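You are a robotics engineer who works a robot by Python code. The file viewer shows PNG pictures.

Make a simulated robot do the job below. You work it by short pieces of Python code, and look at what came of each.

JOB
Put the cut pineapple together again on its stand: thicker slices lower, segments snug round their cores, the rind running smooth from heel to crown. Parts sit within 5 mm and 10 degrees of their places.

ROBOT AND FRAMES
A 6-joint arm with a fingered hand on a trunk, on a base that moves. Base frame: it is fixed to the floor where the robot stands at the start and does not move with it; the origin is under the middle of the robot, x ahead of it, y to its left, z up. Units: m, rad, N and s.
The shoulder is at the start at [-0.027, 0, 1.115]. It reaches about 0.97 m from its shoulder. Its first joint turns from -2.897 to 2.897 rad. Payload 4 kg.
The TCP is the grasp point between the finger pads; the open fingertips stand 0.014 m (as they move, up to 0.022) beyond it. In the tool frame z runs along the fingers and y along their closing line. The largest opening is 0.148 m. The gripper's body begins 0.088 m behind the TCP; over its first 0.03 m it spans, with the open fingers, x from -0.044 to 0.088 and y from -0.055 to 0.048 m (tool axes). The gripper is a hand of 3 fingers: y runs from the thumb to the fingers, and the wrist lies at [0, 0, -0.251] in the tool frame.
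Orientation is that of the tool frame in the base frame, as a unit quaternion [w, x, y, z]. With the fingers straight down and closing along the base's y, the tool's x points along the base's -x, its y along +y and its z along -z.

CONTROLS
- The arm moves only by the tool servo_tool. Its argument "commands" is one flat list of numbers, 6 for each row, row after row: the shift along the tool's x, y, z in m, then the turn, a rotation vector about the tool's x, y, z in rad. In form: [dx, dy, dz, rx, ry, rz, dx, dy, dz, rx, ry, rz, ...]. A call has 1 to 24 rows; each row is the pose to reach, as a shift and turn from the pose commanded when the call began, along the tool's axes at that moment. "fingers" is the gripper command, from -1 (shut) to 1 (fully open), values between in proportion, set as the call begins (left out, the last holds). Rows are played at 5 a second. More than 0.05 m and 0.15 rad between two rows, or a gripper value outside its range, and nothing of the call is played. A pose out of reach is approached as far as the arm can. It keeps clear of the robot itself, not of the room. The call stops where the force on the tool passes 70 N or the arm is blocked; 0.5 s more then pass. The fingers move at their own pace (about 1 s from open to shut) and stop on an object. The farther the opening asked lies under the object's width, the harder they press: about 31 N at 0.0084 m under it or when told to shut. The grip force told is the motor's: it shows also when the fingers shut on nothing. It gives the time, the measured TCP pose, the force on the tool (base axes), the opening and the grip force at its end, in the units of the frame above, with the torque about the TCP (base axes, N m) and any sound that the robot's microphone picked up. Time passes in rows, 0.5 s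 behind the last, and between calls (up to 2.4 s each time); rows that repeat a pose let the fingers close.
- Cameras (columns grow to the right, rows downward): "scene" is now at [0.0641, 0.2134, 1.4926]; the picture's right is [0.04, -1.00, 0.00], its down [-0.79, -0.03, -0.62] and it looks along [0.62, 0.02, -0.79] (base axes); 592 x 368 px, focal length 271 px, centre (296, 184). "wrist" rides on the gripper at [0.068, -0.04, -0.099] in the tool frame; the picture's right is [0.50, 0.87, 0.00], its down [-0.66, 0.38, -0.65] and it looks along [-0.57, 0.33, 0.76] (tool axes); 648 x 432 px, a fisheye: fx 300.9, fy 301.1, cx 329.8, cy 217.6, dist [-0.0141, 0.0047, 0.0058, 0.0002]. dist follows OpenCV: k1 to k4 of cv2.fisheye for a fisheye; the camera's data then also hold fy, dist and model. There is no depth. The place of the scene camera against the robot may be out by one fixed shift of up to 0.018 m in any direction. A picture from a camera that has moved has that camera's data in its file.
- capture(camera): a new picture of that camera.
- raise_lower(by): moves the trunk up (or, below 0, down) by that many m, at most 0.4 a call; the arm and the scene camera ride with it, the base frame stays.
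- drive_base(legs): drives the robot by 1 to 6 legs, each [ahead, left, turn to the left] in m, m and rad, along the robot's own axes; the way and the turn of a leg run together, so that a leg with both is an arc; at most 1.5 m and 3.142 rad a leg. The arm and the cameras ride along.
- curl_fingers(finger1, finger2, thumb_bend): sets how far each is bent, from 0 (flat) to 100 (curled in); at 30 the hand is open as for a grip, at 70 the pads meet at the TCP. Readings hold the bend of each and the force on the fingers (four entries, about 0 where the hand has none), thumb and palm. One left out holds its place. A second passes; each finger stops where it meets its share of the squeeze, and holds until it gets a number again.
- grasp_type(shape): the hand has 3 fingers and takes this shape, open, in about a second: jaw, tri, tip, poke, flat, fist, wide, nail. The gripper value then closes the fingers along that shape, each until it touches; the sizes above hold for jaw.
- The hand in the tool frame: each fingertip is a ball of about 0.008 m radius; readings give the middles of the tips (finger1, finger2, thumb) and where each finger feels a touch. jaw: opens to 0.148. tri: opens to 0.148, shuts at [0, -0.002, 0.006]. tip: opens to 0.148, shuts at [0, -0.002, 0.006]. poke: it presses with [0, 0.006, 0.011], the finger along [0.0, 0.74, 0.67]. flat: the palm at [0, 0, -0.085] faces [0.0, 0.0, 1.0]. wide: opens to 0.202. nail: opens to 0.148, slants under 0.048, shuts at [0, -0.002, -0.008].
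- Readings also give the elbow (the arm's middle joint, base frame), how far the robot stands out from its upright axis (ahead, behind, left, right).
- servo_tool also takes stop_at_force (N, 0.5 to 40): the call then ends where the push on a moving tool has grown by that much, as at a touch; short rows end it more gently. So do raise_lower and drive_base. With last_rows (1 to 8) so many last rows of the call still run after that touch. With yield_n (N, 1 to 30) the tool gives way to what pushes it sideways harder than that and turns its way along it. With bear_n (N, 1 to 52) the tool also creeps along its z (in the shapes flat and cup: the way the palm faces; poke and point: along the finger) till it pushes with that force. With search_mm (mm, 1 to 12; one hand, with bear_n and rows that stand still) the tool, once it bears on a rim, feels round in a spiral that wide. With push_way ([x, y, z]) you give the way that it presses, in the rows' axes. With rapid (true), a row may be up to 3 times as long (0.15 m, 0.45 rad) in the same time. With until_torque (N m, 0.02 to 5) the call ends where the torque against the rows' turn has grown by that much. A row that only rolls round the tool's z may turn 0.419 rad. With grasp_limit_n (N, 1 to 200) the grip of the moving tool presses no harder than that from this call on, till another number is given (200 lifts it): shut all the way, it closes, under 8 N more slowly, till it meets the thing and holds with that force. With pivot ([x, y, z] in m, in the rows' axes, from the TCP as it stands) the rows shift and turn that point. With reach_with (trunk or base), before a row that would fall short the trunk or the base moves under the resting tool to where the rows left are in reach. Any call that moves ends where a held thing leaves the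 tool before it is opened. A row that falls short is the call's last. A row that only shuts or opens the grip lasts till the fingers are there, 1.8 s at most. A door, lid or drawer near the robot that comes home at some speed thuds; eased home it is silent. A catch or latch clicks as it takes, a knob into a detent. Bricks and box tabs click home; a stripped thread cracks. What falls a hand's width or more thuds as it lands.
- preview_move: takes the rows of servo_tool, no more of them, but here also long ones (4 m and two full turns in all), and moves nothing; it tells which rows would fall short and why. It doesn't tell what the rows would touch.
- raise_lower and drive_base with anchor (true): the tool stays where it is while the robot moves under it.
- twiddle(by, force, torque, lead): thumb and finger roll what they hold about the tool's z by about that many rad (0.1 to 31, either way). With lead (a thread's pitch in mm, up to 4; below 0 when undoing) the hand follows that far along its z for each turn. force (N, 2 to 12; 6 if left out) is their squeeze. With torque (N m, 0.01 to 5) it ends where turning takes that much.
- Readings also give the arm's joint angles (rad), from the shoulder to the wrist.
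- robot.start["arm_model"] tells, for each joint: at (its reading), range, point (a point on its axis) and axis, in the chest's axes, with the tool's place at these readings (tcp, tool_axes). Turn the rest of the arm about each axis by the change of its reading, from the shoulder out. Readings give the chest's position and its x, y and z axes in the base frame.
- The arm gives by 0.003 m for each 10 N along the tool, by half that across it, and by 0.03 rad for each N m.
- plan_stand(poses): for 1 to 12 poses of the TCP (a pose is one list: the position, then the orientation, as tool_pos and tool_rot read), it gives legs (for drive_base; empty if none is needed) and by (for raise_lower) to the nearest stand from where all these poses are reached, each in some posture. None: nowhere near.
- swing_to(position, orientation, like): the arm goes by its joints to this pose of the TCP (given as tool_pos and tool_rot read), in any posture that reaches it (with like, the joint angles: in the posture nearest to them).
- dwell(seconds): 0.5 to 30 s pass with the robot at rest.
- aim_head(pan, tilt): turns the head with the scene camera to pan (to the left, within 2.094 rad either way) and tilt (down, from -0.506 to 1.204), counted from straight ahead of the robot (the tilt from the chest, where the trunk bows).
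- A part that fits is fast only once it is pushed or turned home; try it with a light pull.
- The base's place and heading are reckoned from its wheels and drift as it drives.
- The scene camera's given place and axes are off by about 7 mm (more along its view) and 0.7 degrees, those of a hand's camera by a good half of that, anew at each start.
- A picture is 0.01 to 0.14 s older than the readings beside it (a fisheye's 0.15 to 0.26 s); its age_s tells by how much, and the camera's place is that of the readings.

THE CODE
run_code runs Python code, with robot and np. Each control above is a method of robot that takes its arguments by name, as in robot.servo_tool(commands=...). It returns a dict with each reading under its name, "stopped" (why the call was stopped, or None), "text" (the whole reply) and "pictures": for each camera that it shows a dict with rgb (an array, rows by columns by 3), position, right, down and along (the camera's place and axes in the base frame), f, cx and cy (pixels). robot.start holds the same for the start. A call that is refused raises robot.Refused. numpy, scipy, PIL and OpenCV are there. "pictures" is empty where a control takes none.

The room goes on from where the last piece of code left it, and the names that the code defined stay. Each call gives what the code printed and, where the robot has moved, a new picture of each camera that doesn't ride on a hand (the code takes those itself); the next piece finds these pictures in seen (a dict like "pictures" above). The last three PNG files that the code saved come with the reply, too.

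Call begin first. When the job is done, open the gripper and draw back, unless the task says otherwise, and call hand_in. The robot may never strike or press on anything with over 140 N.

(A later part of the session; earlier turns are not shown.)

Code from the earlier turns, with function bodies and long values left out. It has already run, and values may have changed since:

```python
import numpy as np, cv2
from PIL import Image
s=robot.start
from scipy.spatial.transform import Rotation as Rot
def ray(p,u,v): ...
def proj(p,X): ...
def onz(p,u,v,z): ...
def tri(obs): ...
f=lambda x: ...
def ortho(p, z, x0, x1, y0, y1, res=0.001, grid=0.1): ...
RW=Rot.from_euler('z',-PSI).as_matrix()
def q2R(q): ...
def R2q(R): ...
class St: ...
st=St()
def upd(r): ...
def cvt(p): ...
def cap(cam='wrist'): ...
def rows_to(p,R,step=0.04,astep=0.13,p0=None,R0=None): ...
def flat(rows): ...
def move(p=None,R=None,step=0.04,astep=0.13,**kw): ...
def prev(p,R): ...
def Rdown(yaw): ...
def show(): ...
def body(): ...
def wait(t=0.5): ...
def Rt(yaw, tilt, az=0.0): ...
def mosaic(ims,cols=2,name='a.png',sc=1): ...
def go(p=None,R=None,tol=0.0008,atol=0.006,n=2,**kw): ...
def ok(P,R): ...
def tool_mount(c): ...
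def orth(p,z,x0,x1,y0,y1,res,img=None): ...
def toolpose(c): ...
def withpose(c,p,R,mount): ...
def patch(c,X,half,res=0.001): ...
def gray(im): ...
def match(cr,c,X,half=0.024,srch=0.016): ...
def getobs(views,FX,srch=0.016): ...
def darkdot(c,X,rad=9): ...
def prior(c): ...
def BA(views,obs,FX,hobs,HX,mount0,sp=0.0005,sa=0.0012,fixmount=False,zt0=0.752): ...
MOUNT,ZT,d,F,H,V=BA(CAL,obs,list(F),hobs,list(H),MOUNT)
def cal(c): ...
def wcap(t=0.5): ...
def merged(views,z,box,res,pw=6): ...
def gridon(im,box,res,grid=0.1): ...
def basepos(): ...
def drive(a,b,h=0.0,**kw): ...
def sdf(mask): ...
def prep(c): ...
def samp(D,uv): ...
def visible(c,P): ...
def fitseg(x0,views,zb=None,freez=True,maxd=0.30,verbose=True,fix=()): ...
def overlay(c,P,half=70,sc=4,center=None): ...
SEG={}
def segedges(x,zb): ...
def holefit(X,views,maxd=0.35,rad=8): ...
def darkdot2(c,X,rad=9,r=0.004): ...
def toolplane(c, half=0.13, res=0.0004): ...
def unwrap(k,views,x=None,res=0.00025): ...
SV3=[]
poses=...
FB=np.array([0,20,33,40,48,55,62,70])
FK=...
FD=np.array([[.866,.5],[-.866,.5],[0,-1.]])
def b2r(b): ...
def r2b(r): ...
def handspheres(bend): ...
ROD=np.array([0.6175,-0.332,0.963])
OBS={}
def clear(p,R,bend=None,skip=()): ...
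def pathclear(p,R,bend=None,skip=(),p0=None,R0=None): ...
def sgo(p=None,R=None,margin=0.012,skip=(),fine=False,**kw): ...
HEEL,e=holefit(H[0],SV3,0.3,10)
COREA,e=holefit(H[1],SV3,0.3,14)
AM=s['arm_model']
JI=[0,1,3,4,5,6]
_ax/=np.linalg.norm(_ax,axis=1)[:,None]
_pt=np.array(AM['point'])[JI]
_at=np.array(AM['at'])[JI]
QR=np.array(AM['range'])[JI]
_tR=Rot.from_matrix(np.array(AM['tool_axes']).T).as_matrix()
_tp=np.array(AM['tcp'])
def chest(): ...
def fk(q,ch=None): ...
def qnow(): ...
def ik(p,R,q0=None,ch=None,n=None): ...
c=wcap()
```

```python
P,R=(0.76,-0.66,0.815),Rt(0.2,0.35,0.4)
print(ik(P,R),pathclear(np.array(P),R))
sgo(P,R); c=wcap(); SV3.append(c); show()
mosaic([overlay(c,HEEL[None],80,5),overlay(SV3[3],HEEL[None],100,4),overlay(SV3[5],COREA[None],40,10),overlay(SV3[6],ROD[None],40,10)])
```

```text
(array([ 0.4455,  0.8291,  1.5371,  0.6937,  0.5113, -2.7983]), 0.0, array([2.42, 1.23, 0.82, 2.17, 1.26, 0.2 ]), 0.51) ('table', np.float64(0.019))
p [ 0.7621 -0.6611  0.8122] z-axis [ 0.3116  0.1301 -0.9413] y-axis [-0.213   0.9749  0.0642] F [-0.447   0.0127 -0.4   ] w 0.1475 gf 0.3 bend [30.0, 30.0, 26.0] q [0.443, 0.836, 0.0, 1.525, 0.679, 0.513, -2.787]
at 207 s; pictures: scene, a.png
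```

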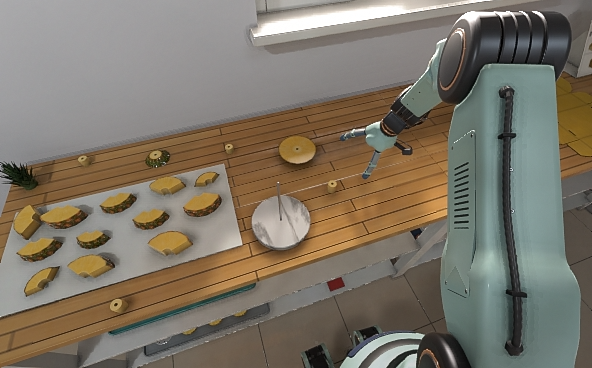

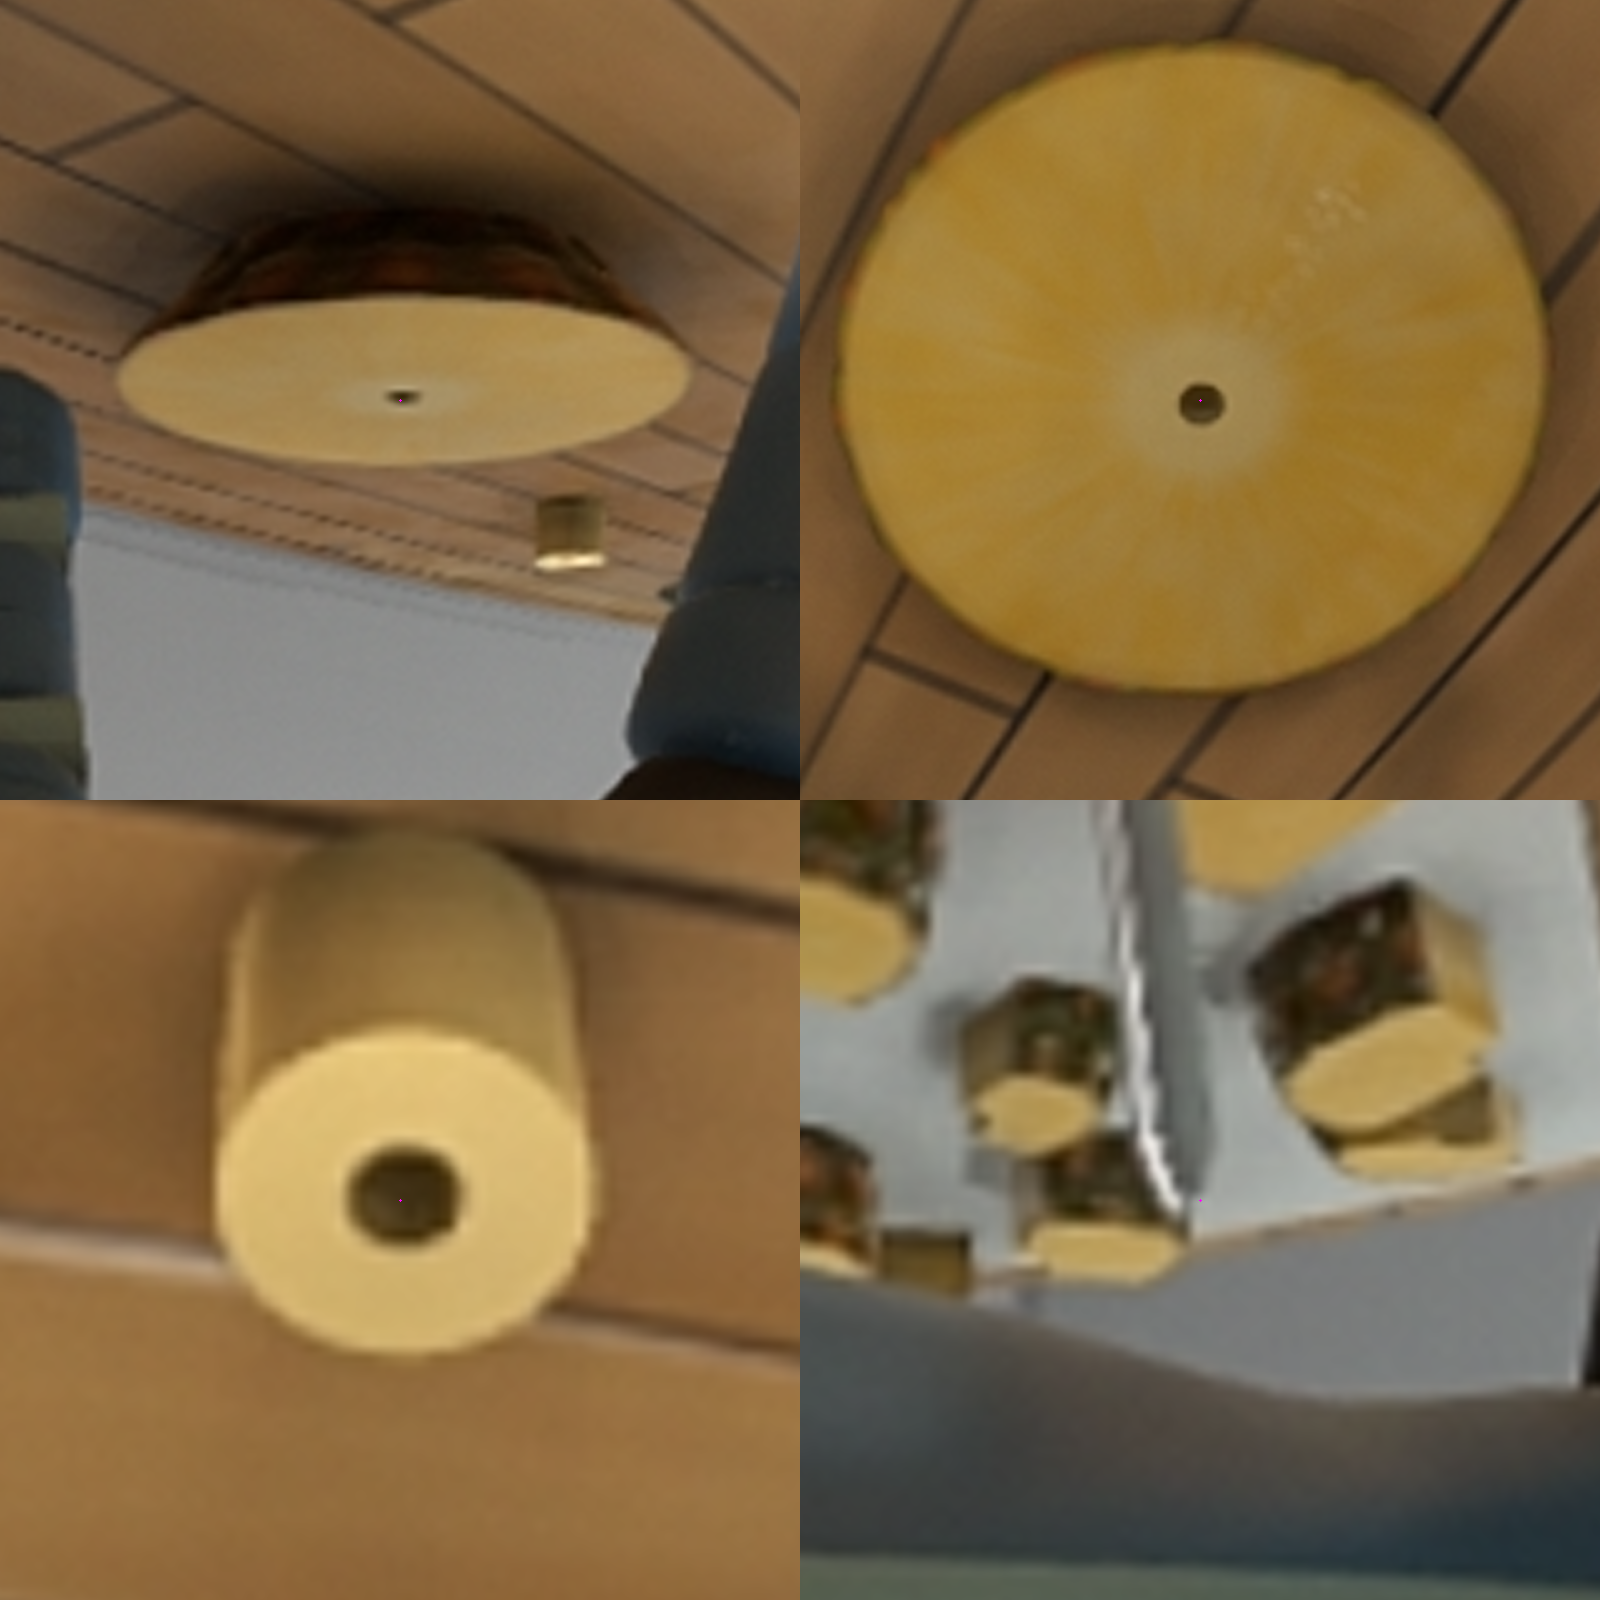

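```python
def curl(a,b=None,c=None):
    b=a if b is None else b; c=a if c is None else c
    return upd(robot.curl_fingers(finger1=float(a),finger2=float(b),thumb_bend=float(c)))
def tipsW(): return st.p+np.array(st.r['fingertips'])@st.R.T
def slide(d,step=0.001,force=3.0,**kw):
    d=np.asarray(d,float); n=int(np.ceil(np.linalg.norm(d)/step)); n=min(max(n,1),24); dl=st.R.T@d
    return upd(robot.servo_tool(commands=flat([np.r_[dl*(i+1)/n,0,0,0] for i in range(n)]),stop_at_force=force,**kw))
sgo((0.76,-0.64,0.85),Rdown(-1.0)); curl(50)
sgo((0.77,-0.60,0.79),Rdown(-1.57),fine=True,margin=0.008); show()
r=slide([0,0,-0.02],force=3); print(r['text']); print(tipsW())
r=wait(1.0); print(st.p,st.F,r['finger forces'])
move(st.p+[0,0,0.03]); show()
```

```text
p [ 0.7708 -0.6001  0.7914] z-axis [ 0.  0. -1.] y-axis [ 1.     -0.0051  0.    ] F [ 0.2736 -1.3947  0.1   ] w 0.0635 gf 0.0 bend [50.0, 50.0, 50.0] q [0.244, 0.946, 0.0, 1.279, 0.045, 0.782, -0.274]
STOPPED: stopped in row 17: the force on the tool changed by as much as was asked; the commanded pose now lies on the row's line, as far along as the tool got
time_s: 216.5
tool_pos: [0.9637, -0.1635, 0.7758]
tool_rot: [0.0, 0.515, 0.857, 0.0]
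wrist_force: [0.4, 0.1, 0.6]
ft_torque: [-0.01, -0.03, 0.0]
width: 0.063
gripper_force: 0.2
shape: fingers
bend: [51.0, 50.0, 50.0]
finger forces: [0.0, 0.0, 0.0, 0.0, 0.0, 0.1]
fingertips: [[0.0378, 0.022, 0.0048], [-0.0388, 0.0233, 0.0056], [-0.0003, -0.0451, 0.0062]]
joint angles: [0.243, 0.976, 0.0, 1.265, 0.045, 0.764, -0.276]
elbow: [0.7042, -0.2218, 1.2501]
joints allow a turn about the tool's z of: [3.142, -2.618]
trunk travel left (down, up): [-0.268, 0.049]
robot x, y, heading: [0.3832, -0.2994, 0.49]
stands out: [0.629, 0.283, 0.351, 0.26]
chest position: [0.3352, -0.3256, 1.1218]
chest axes: [[0.8748, 0.4639, -0.1396], [-0.4685, 0.8835, 0.0], [0.1233, 0.0654, 0.9902]]
head pan, tilt: [-0.3, 0.949]
stopped in row 17: the force on the tool changed by as much as was asked; the commanded pose now lies on the row's line, as far along as the tool got
[[ 0.7943 -0.5616  0.771 ]
 [ 0.7953 -0.6382  0.7702]
 [ 0.7271 -0.5995  0.7696]]
[ 0.7722 -0.5993  0.7758] [-0.3053  0.2771 -0.8   ] [0.1, 0.0, 0.0, 0.0, 0.1, 0.0]
p [ 0.771  -0.6009  0.8052] z-axis [-0.0007 -0.0027 -1.    ] y-axis [ 1.     -0.0034 -0.0007] F [ 0.5006  0.299  -0.6   ] w 0.0631 gf 0.1 bend [50.0, 50.0, 50.0] q [0.246, 0.92, 0.0, 1.285, 0.044, 0.801, -0.276]
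at 218 s; pictures: scene
```

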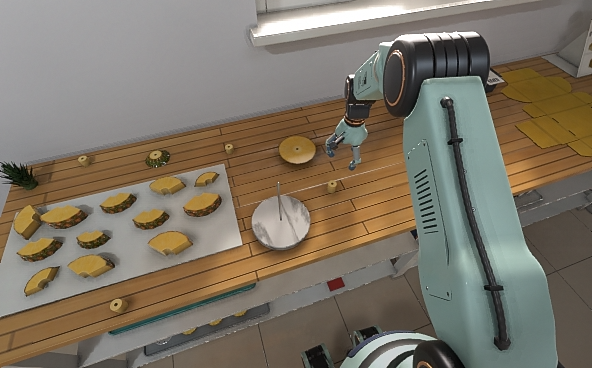

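```python
ZT=0.761
upd(robot.grasp_type(shape='jaw'))
sgo((0.72,-0.55,1.0),Rdown(-1.57))
RV=[]
for P,yaw in [((0.60,-0.335,1.0),-2.9),((0.60,-0.335,1.0),-1.57),((0.62,-0.335,1.0),-0.2),((0.62,-0.335,1.0),0.7)]:
    sgo(P,Rdown(yaw)); RV.append(wcap())
def upview(c,X,half=0.02,res=0.0001,grid=0.005,below=None):
    # rectified on the upright plane through X that faces the camera
    d=np.asarray(X)-c['position']; n=np.array([d[0],d[1],0]); n/=np.linalg.norm(n); rgt=np.array([n[1],-n[0],0])
    g=np.arange(-half,half,res); gz=np.arange(half,-(below or half),-res)
    P=np.asarray(X)+g[None,:,None]*rgt+gz[:,None,None]*np.array([0,0,1.])
    uv=proj(c,P).astype(np.float32); im=cv2.remap(c['rgb'],uv[...,0],uv[...,1],cv2.INTER_CUBIC)
    if grid:
        for a in np.arange(-half,half+1e-9,grid):
            for z in np.arange(half,-(below or half),-grid):
                cv2.drawMarker(im,(int(round((a+half)/res)),int(round((half-z)/res))),(255,0,0) if abs(a)<1e-6 or abs(z)<1e-6 else (0,255,255),cv2.MARKER_CROSS,5,1)
    return im
mosaic([upview(c,ROD,0.02,below=0.05) for c in RV],cols=4)
mosaic([overlay(c,ROD[None],25,16) for c in RV],cols=2,name='b.png')
print([proj(c,ROD) for c in RV])
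```

```text
[array([343.3073, 136.4024]), array([354.9151, 167.4932]), array([327.917, 152.809]), array([330.0908, 164.0606])]
at 233 s; pictures: scene, a.png, b.png
```

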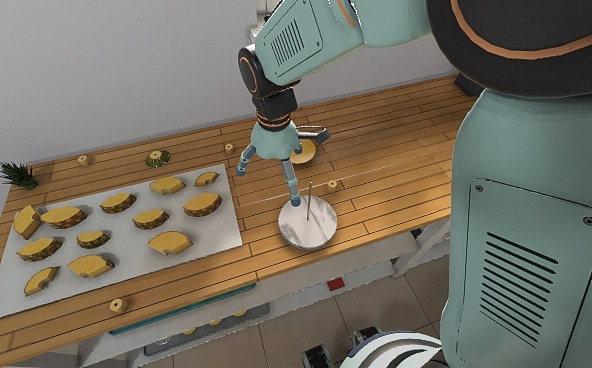

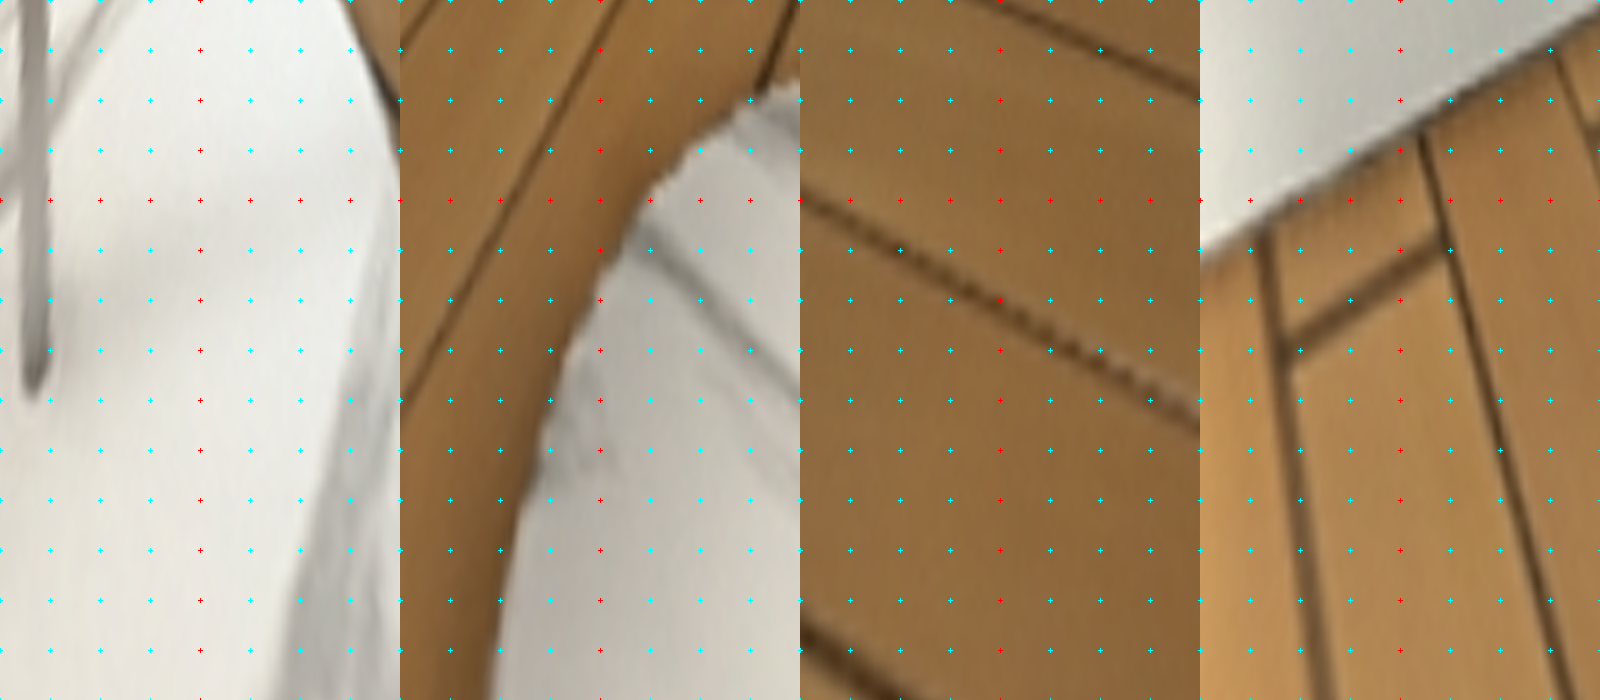

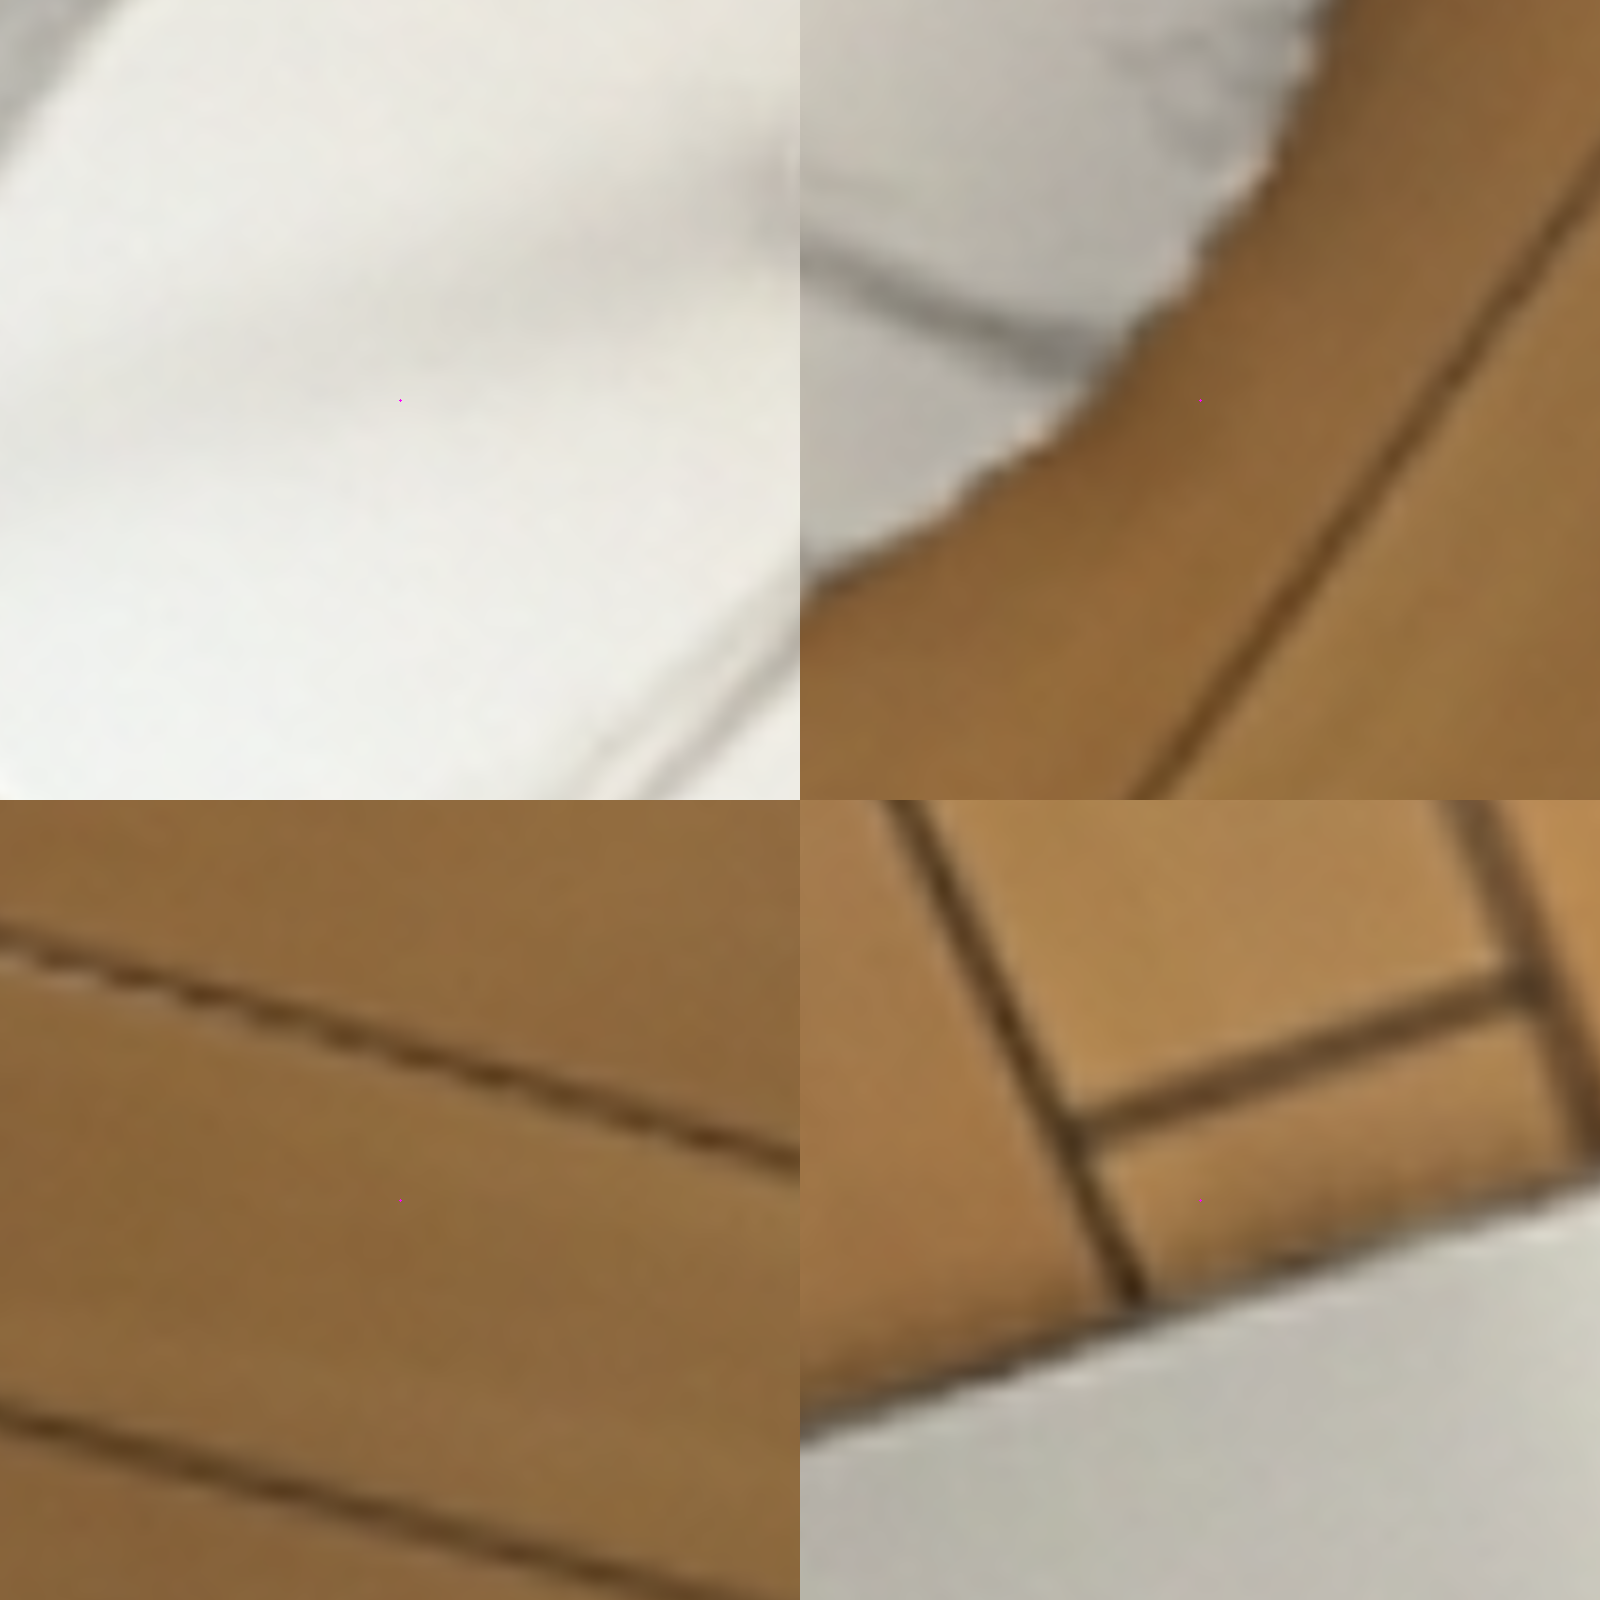

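```python
show(); body()
for c in RV: print(c['tp'],c['tR'][:,2],c['tR'][:,1],c['position'])
mosaic([c['rgb'] for c in RV])
S2=cap('scene')
mosaic([overlay(S2,np.array([[0.66,-0.38,0.8]]),90,6)],cols=1,name='b.png')
```

```text
p [ 0.6202 -0.3365  1.0003] z-axis [ 0.0018  0.0022 -1.    ] y-axis [-0.6456  0.7637  0.0005] F [-0.189  -0.3526  0.5   ] w 0.1466 gf 0.0 bend [29.0, 30.0, 31.0] q [-0.257, 0.25, 0.0, 1.908, -0.045, 0.848, -1.991]
base [ 0.1963 -0.4449] -0.002 chest [ 0.1416 -0.4453  1.1218] pitch 0.14 out [0.486, 0.283, 0.351, 0.26] travel [-0.268, 0.049]
[ 0.6011 -0.3338  1.    ] [-0.0005 -0.004  -1.    ] [ 0.2403 -0.9707  0.0037] [ 0.6608 -0.2817  1.1011]
[ 0.5996 -0.3353  0.9997] [-0.0014  0.0062 -1.    ] [ 1.     -0.0034 -0.0014] [ 0.5648 -0.2659  1.102 ]
[ 0.6209 -0.3331  1.0004] [ 0.0038 -0.0014 -1.    ] [ 0.1976  0.9803 -0.0006] [ 0.5447 -0.3541  1.1022]
[ 0.6202 -0.3365  1.0003] [ 0.0018  0.0022 -1.    ] [-0.6456  0.7637  0.0005] [ 0.5887 -0.409   1.101 ]
at 233 s; pictures: a.png, b.png
```

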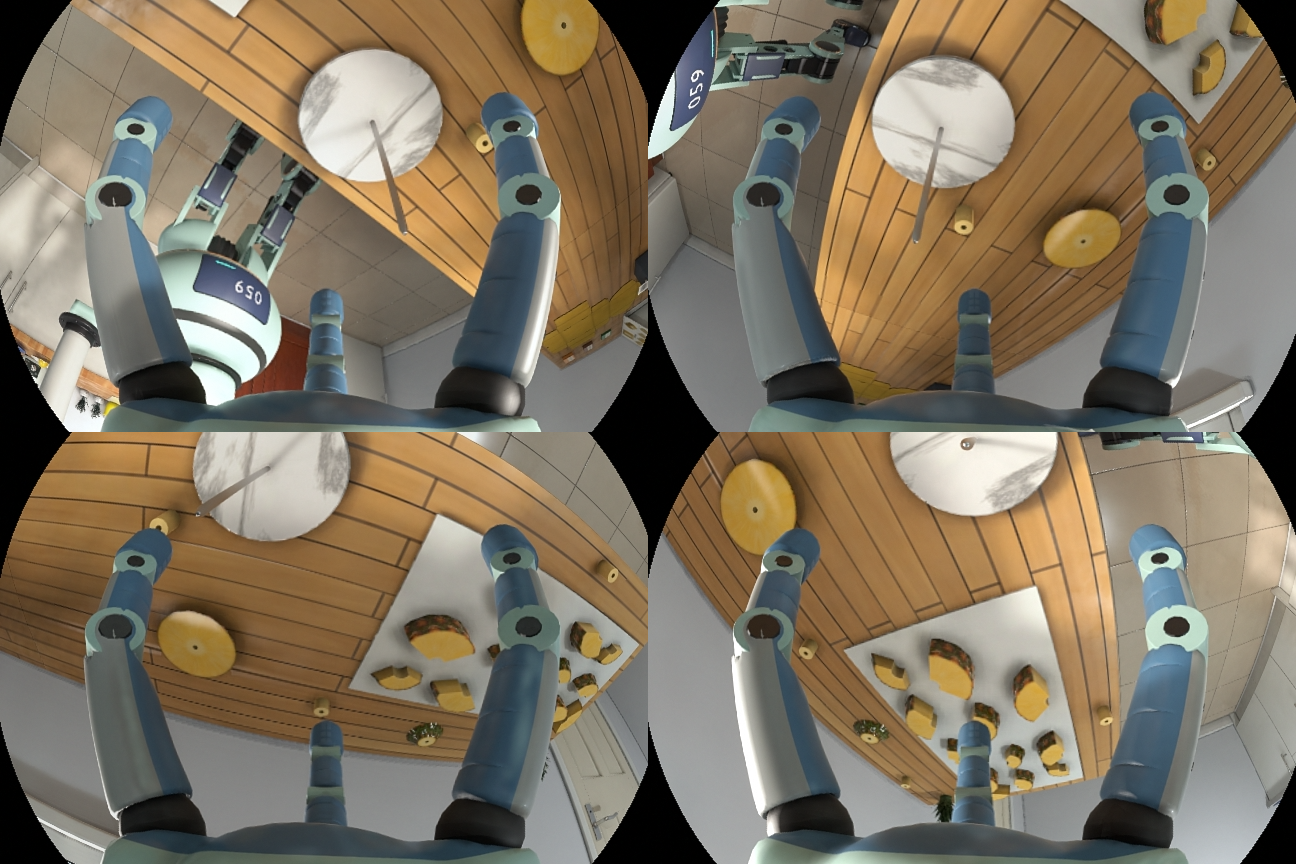

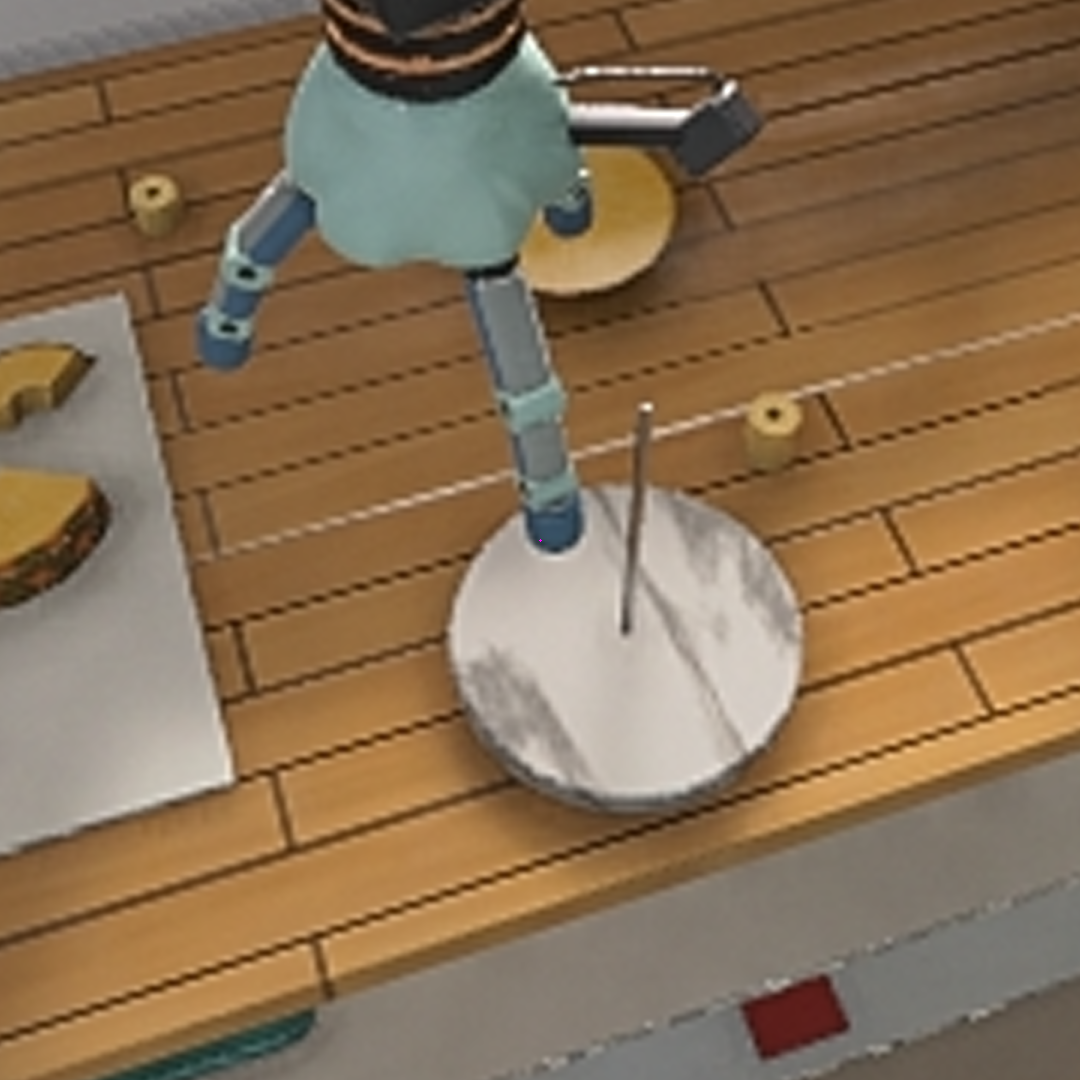

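```python
B,e=tri([(RV[0],372,122),(RV[1],940-648,128),(RV[2],268,468-432)]); print('rod base',B,e)
T,e=tri([(RV[0],405,233),(RV[1],916-648,242),(RV[2],198,515-432),(RV[3],965-648,445-432)]); print('rod tip',T,e)
ROD0=np.array([0.6195,-0.334,0.963]); print('shift',T[:2]-ROD0[:2],np.linalg.norm(T[:2]-ROD0[:2]))
ROD=T.copy()
print('heel',holefit(HEEL,RV,0.5,5),HEEL); print('coreD',holefit(H[2],RV,0.6,5),H[2])
box=(0.44,1.14,-0.7,0.52)
Image.fromarray(gridon(merged(RV,ZT,box,0.001,12),box,0.001)).save('a.png')
mosaic([upview(c,ROD,0.02,below=0.05) for c in RV[:3]],cols=4,name='b.png')
```

```text
rod base [ 0.5959 -0.4071  0.7827] [array([-1.2,  0.2]), array([1.2, 0.1]), array([-1.2, -0.4])]
rod tip [ 0.5972 -0.4069  0.9641] [array([-2.2, -0.1]), array([-0.3, -0.6]), array([-2.4,  0.1]), array([-2.8,  1.2])]
shift [-0.0223 -0.0729] 0.07621720458679017
heel (array([ 0.8622, -0.461 ,  0.7887]), [array([-0.4,  0.4]), array([0.8, 0.3]), array([-0. , -0.3]), array([-0.1, -0.2])]) [ 0.8636 -0.4613  0.7875]
coreD (array([ 0.9442, -0.2398,  0.786 ]), [array([0.4, 0.4]), array([-0. , -0.2]), array([ 0.3, -0.2])]) [ 0.9465 -0.2368  0.7835]
at 233 s; pictures: a.png, b.png
```

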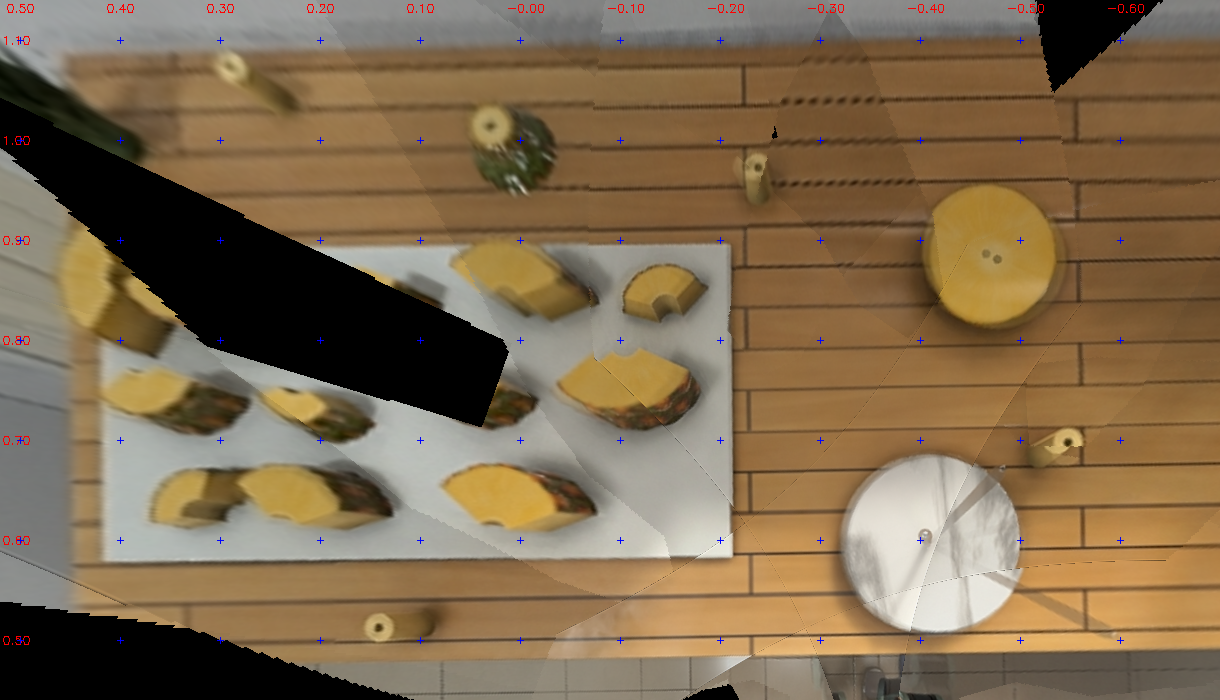

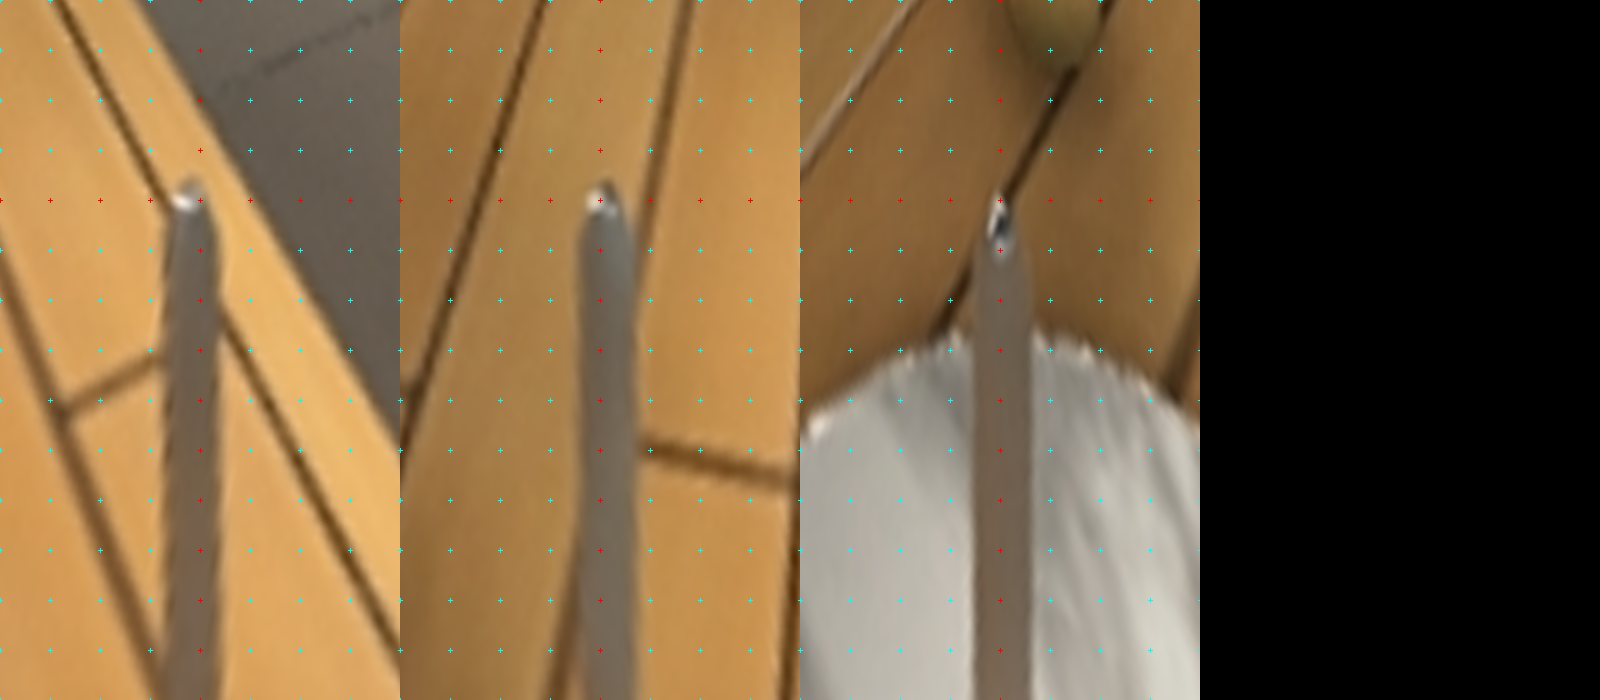

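```python
ROD1=ROD.copy(); ROD[2]=0.965
dirp=np.r_[ROD0[:2]-ROD1[:2],0]; dirp/=np.linalg.norm(dirp)
def Ry(d,tilt=0.0):
    az=np.arctan2(d[1],d[0]); yaw=az-np.pi/2
    return Rt(yaw,tilt,az)
curl(54)
P=np.r_[ROD[:2],0]-dirp*0.116
sgo(np.r_[P[:2],1.01],Ry(dirp)); sgo(np.r_[P[:2],0.83]); c=wcap()
print(clear(np.r_[P[:2],0.779],st.R))
a=np.linspace(0,6.28,60)
def circ(C,r,n=60):
    a=np.linspace(0,2*np.pi,n,endpoint=False); return np.asarray(C)+r*np.stack([np.cos(a),np.sin(a),0*a],-1)
mosaic([overlay(c,circ(np.r_[ROD[:2],0.7825],0.082),160,3)],cols=1)
```

```text
{'rod': np.float64(0.06529914874188769), 'table': np.float64(0.0018952123765119122), 'wall': np.float64(0.4527128999701634), 'plate': np.float64(0.010057120247267655), 'heel': np.float64(0.17088617994332866), 'coreA': np.float64(0.046188722476314295), 'coreD': np.float64(0.3980804317330093), 'coreB': np.float64(0.5505787646132929), 'coreC': np.float64(0.8243102573872642), 'cap': np.float64(0.5773683194967549), 'crown': np.float64(0.9047663741792621), 's1': np.float64(0.817331394754036), 's2': np.float64(0.721058900335302), 's3': np.float64(0.5955237597550999), 's4': np.float64(0.4637451166839273), 's5': np.float64(0.37210936428404834), 's6': np.float64(0.3325287986162245), 's7': np.float64(0.4780391494752953), 's8': np.float64(0.39611049666127585), 's9': np.float64(0.6307771507124319), 's10': np.float64(0.7525360291807258), 's11': np.float64(0.5949721127330626), 's12': np.float64(0.7297391961366724)}
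at 238 s; pictures: scene, a.png
```

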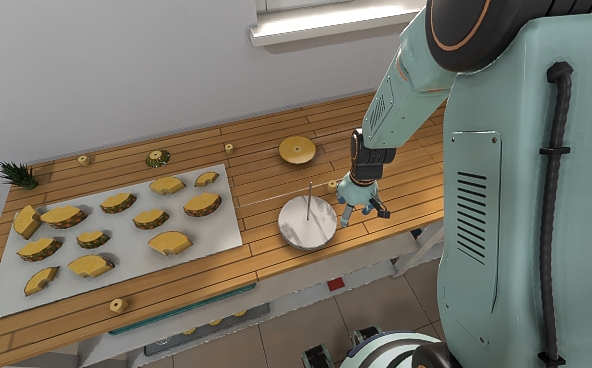

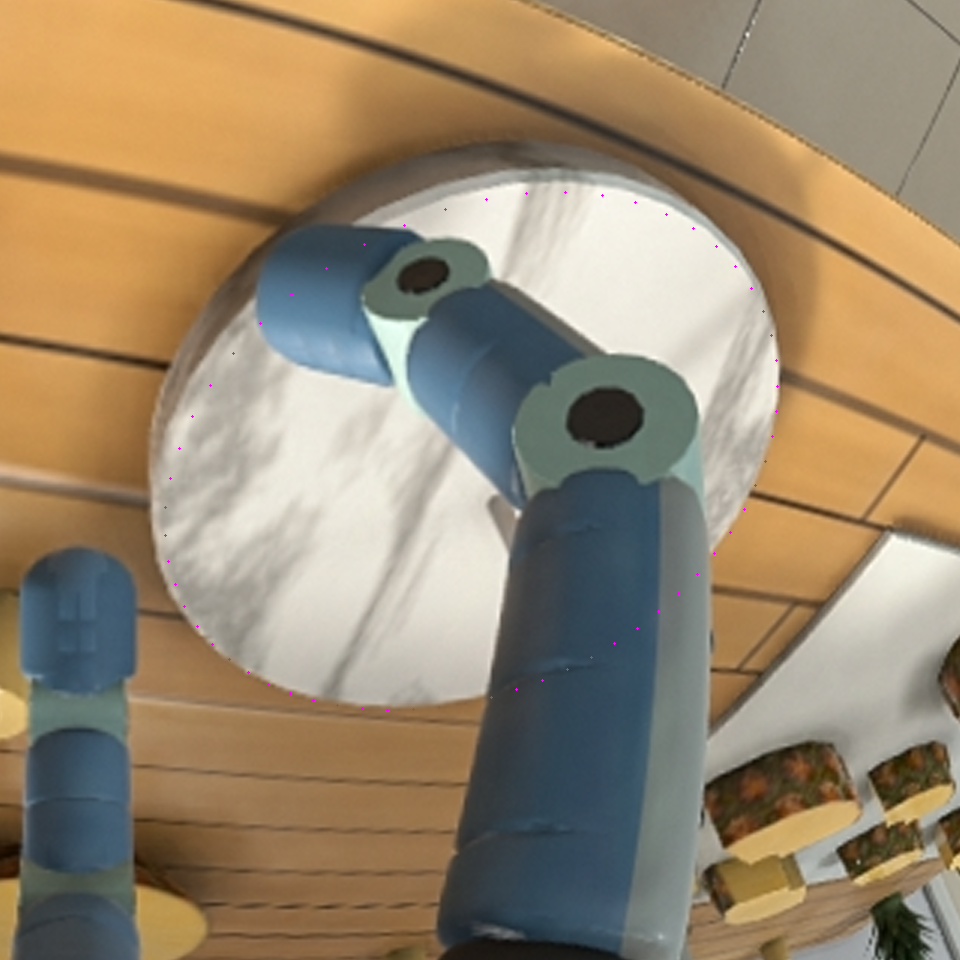

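```python
sgo(np.r_[P[:2],0.780],fine=True,margin=0.001); show(); p_start=st.p.copy()
r=slide(dirp*0.02,step=0.001,force=3); print((st.p-p_start)@dirp,st.F,r['finger forces'])
p_touch=st.p.copy()
r=slide(dirp*0.015,step=0.001,force=10); print((st.p-p_touch)@dirp,st.F,r['finger forces'],r['fingertips'])
c=wcap(); mosaic([overlay(c,circ(np.r_[ROD[:2],0.781],0.085),200,2)],cols=1)
```

```text
p [ 0.5633 -0.5187  0.7811] z-axis [-0.0026 -0.0011 -1.    ] y-axis [ 0.2952  0.9554 -0.0018] F [ 0.0254  0.8941 -0.6   ] w 0.0506 gf 0.1 bend [54.0, 54.0, 54.0] q [0.173, 0.63, 0.0, 2.155, 0.099, 0.222, -1.545]
STOPPED: stopped in row 15: the force on the tool changed by as much as was asked; the commanded pose now lies on the row's line, as far along as the tool got
0.01045152818689517 [-1.355 -6.762 -0.3  ] [4.2, 1.7, 0.1, 0.0, 0.0, 0.0]
0.014021797630549688 [-3.7791 -7.0511  3.    ] [6.1, 3.0, 0.1, 0.0, 0.0, 0.0] [[0.0335, 0.0208, 0.006], [-0.0319, 0.0186, 0.0071], [0.0005, -0.0374, 0.006]]
at 247 s; pictures: scene, a.png
```

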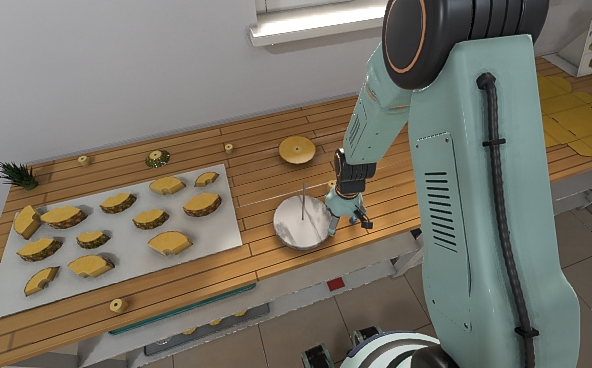

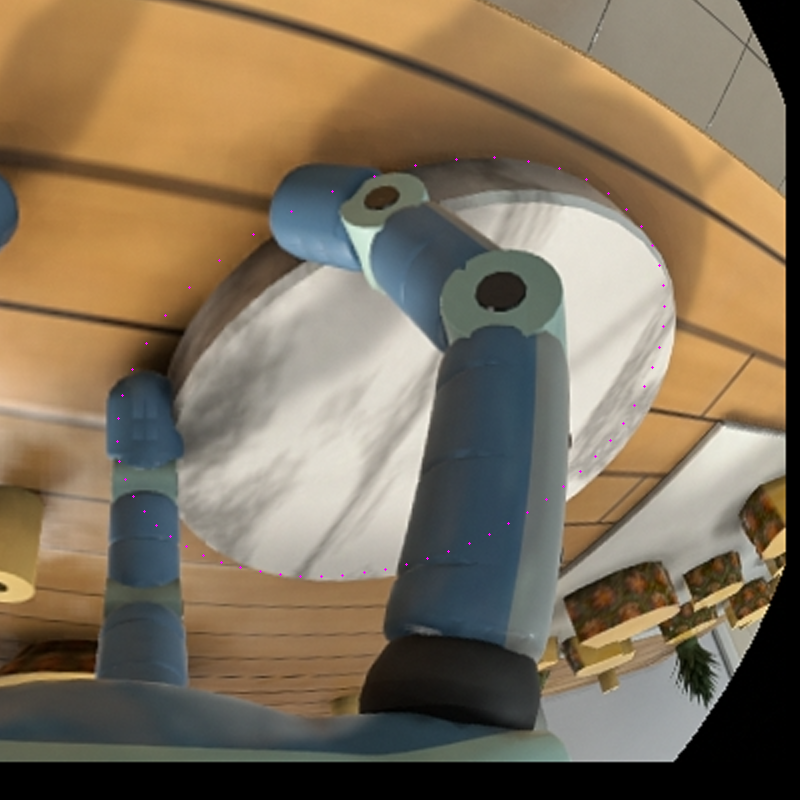

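```python
r=slide(dirp*0.024,step=0.001,force=10); print((st.p-p_touch)@dirp,st.F,r['finger forces'])
ROD[:2]=ROD1[:2]+dirp[:2]*((st.p-p_touch)@dirp)
move(st.p-dirp*0.015,step=0.005); move(st.p+[0,0,0.05]-dirp*0.01)
sgo(np.r_[st.p[:2],1.01]); upd(robot.grasp_type(shape='jaw'))
RV=[]
for yaw in (-0.2,-1.57,-2.9):
    sgo(np.r_[ROD[:2],1.0],Rdown(yaw)); RV.append(wcap())
mosaic([upview(c,ROD,0.02,below=0.05) for c in RV],cols=4)
print(ROD)
```

```text
0.038772868005792945 [-3.2566 -7.5581  0.1   ] [4.9, 3.2, 0.0, 0.0, 0.0, 0.0]
STOPPED: stopped in row 4: the held thing left the tool; the commanded pose is now the measured one
[ 0.6086 -0.3698  0.965 ]
at 265 s; pictures: scene, a.png
```

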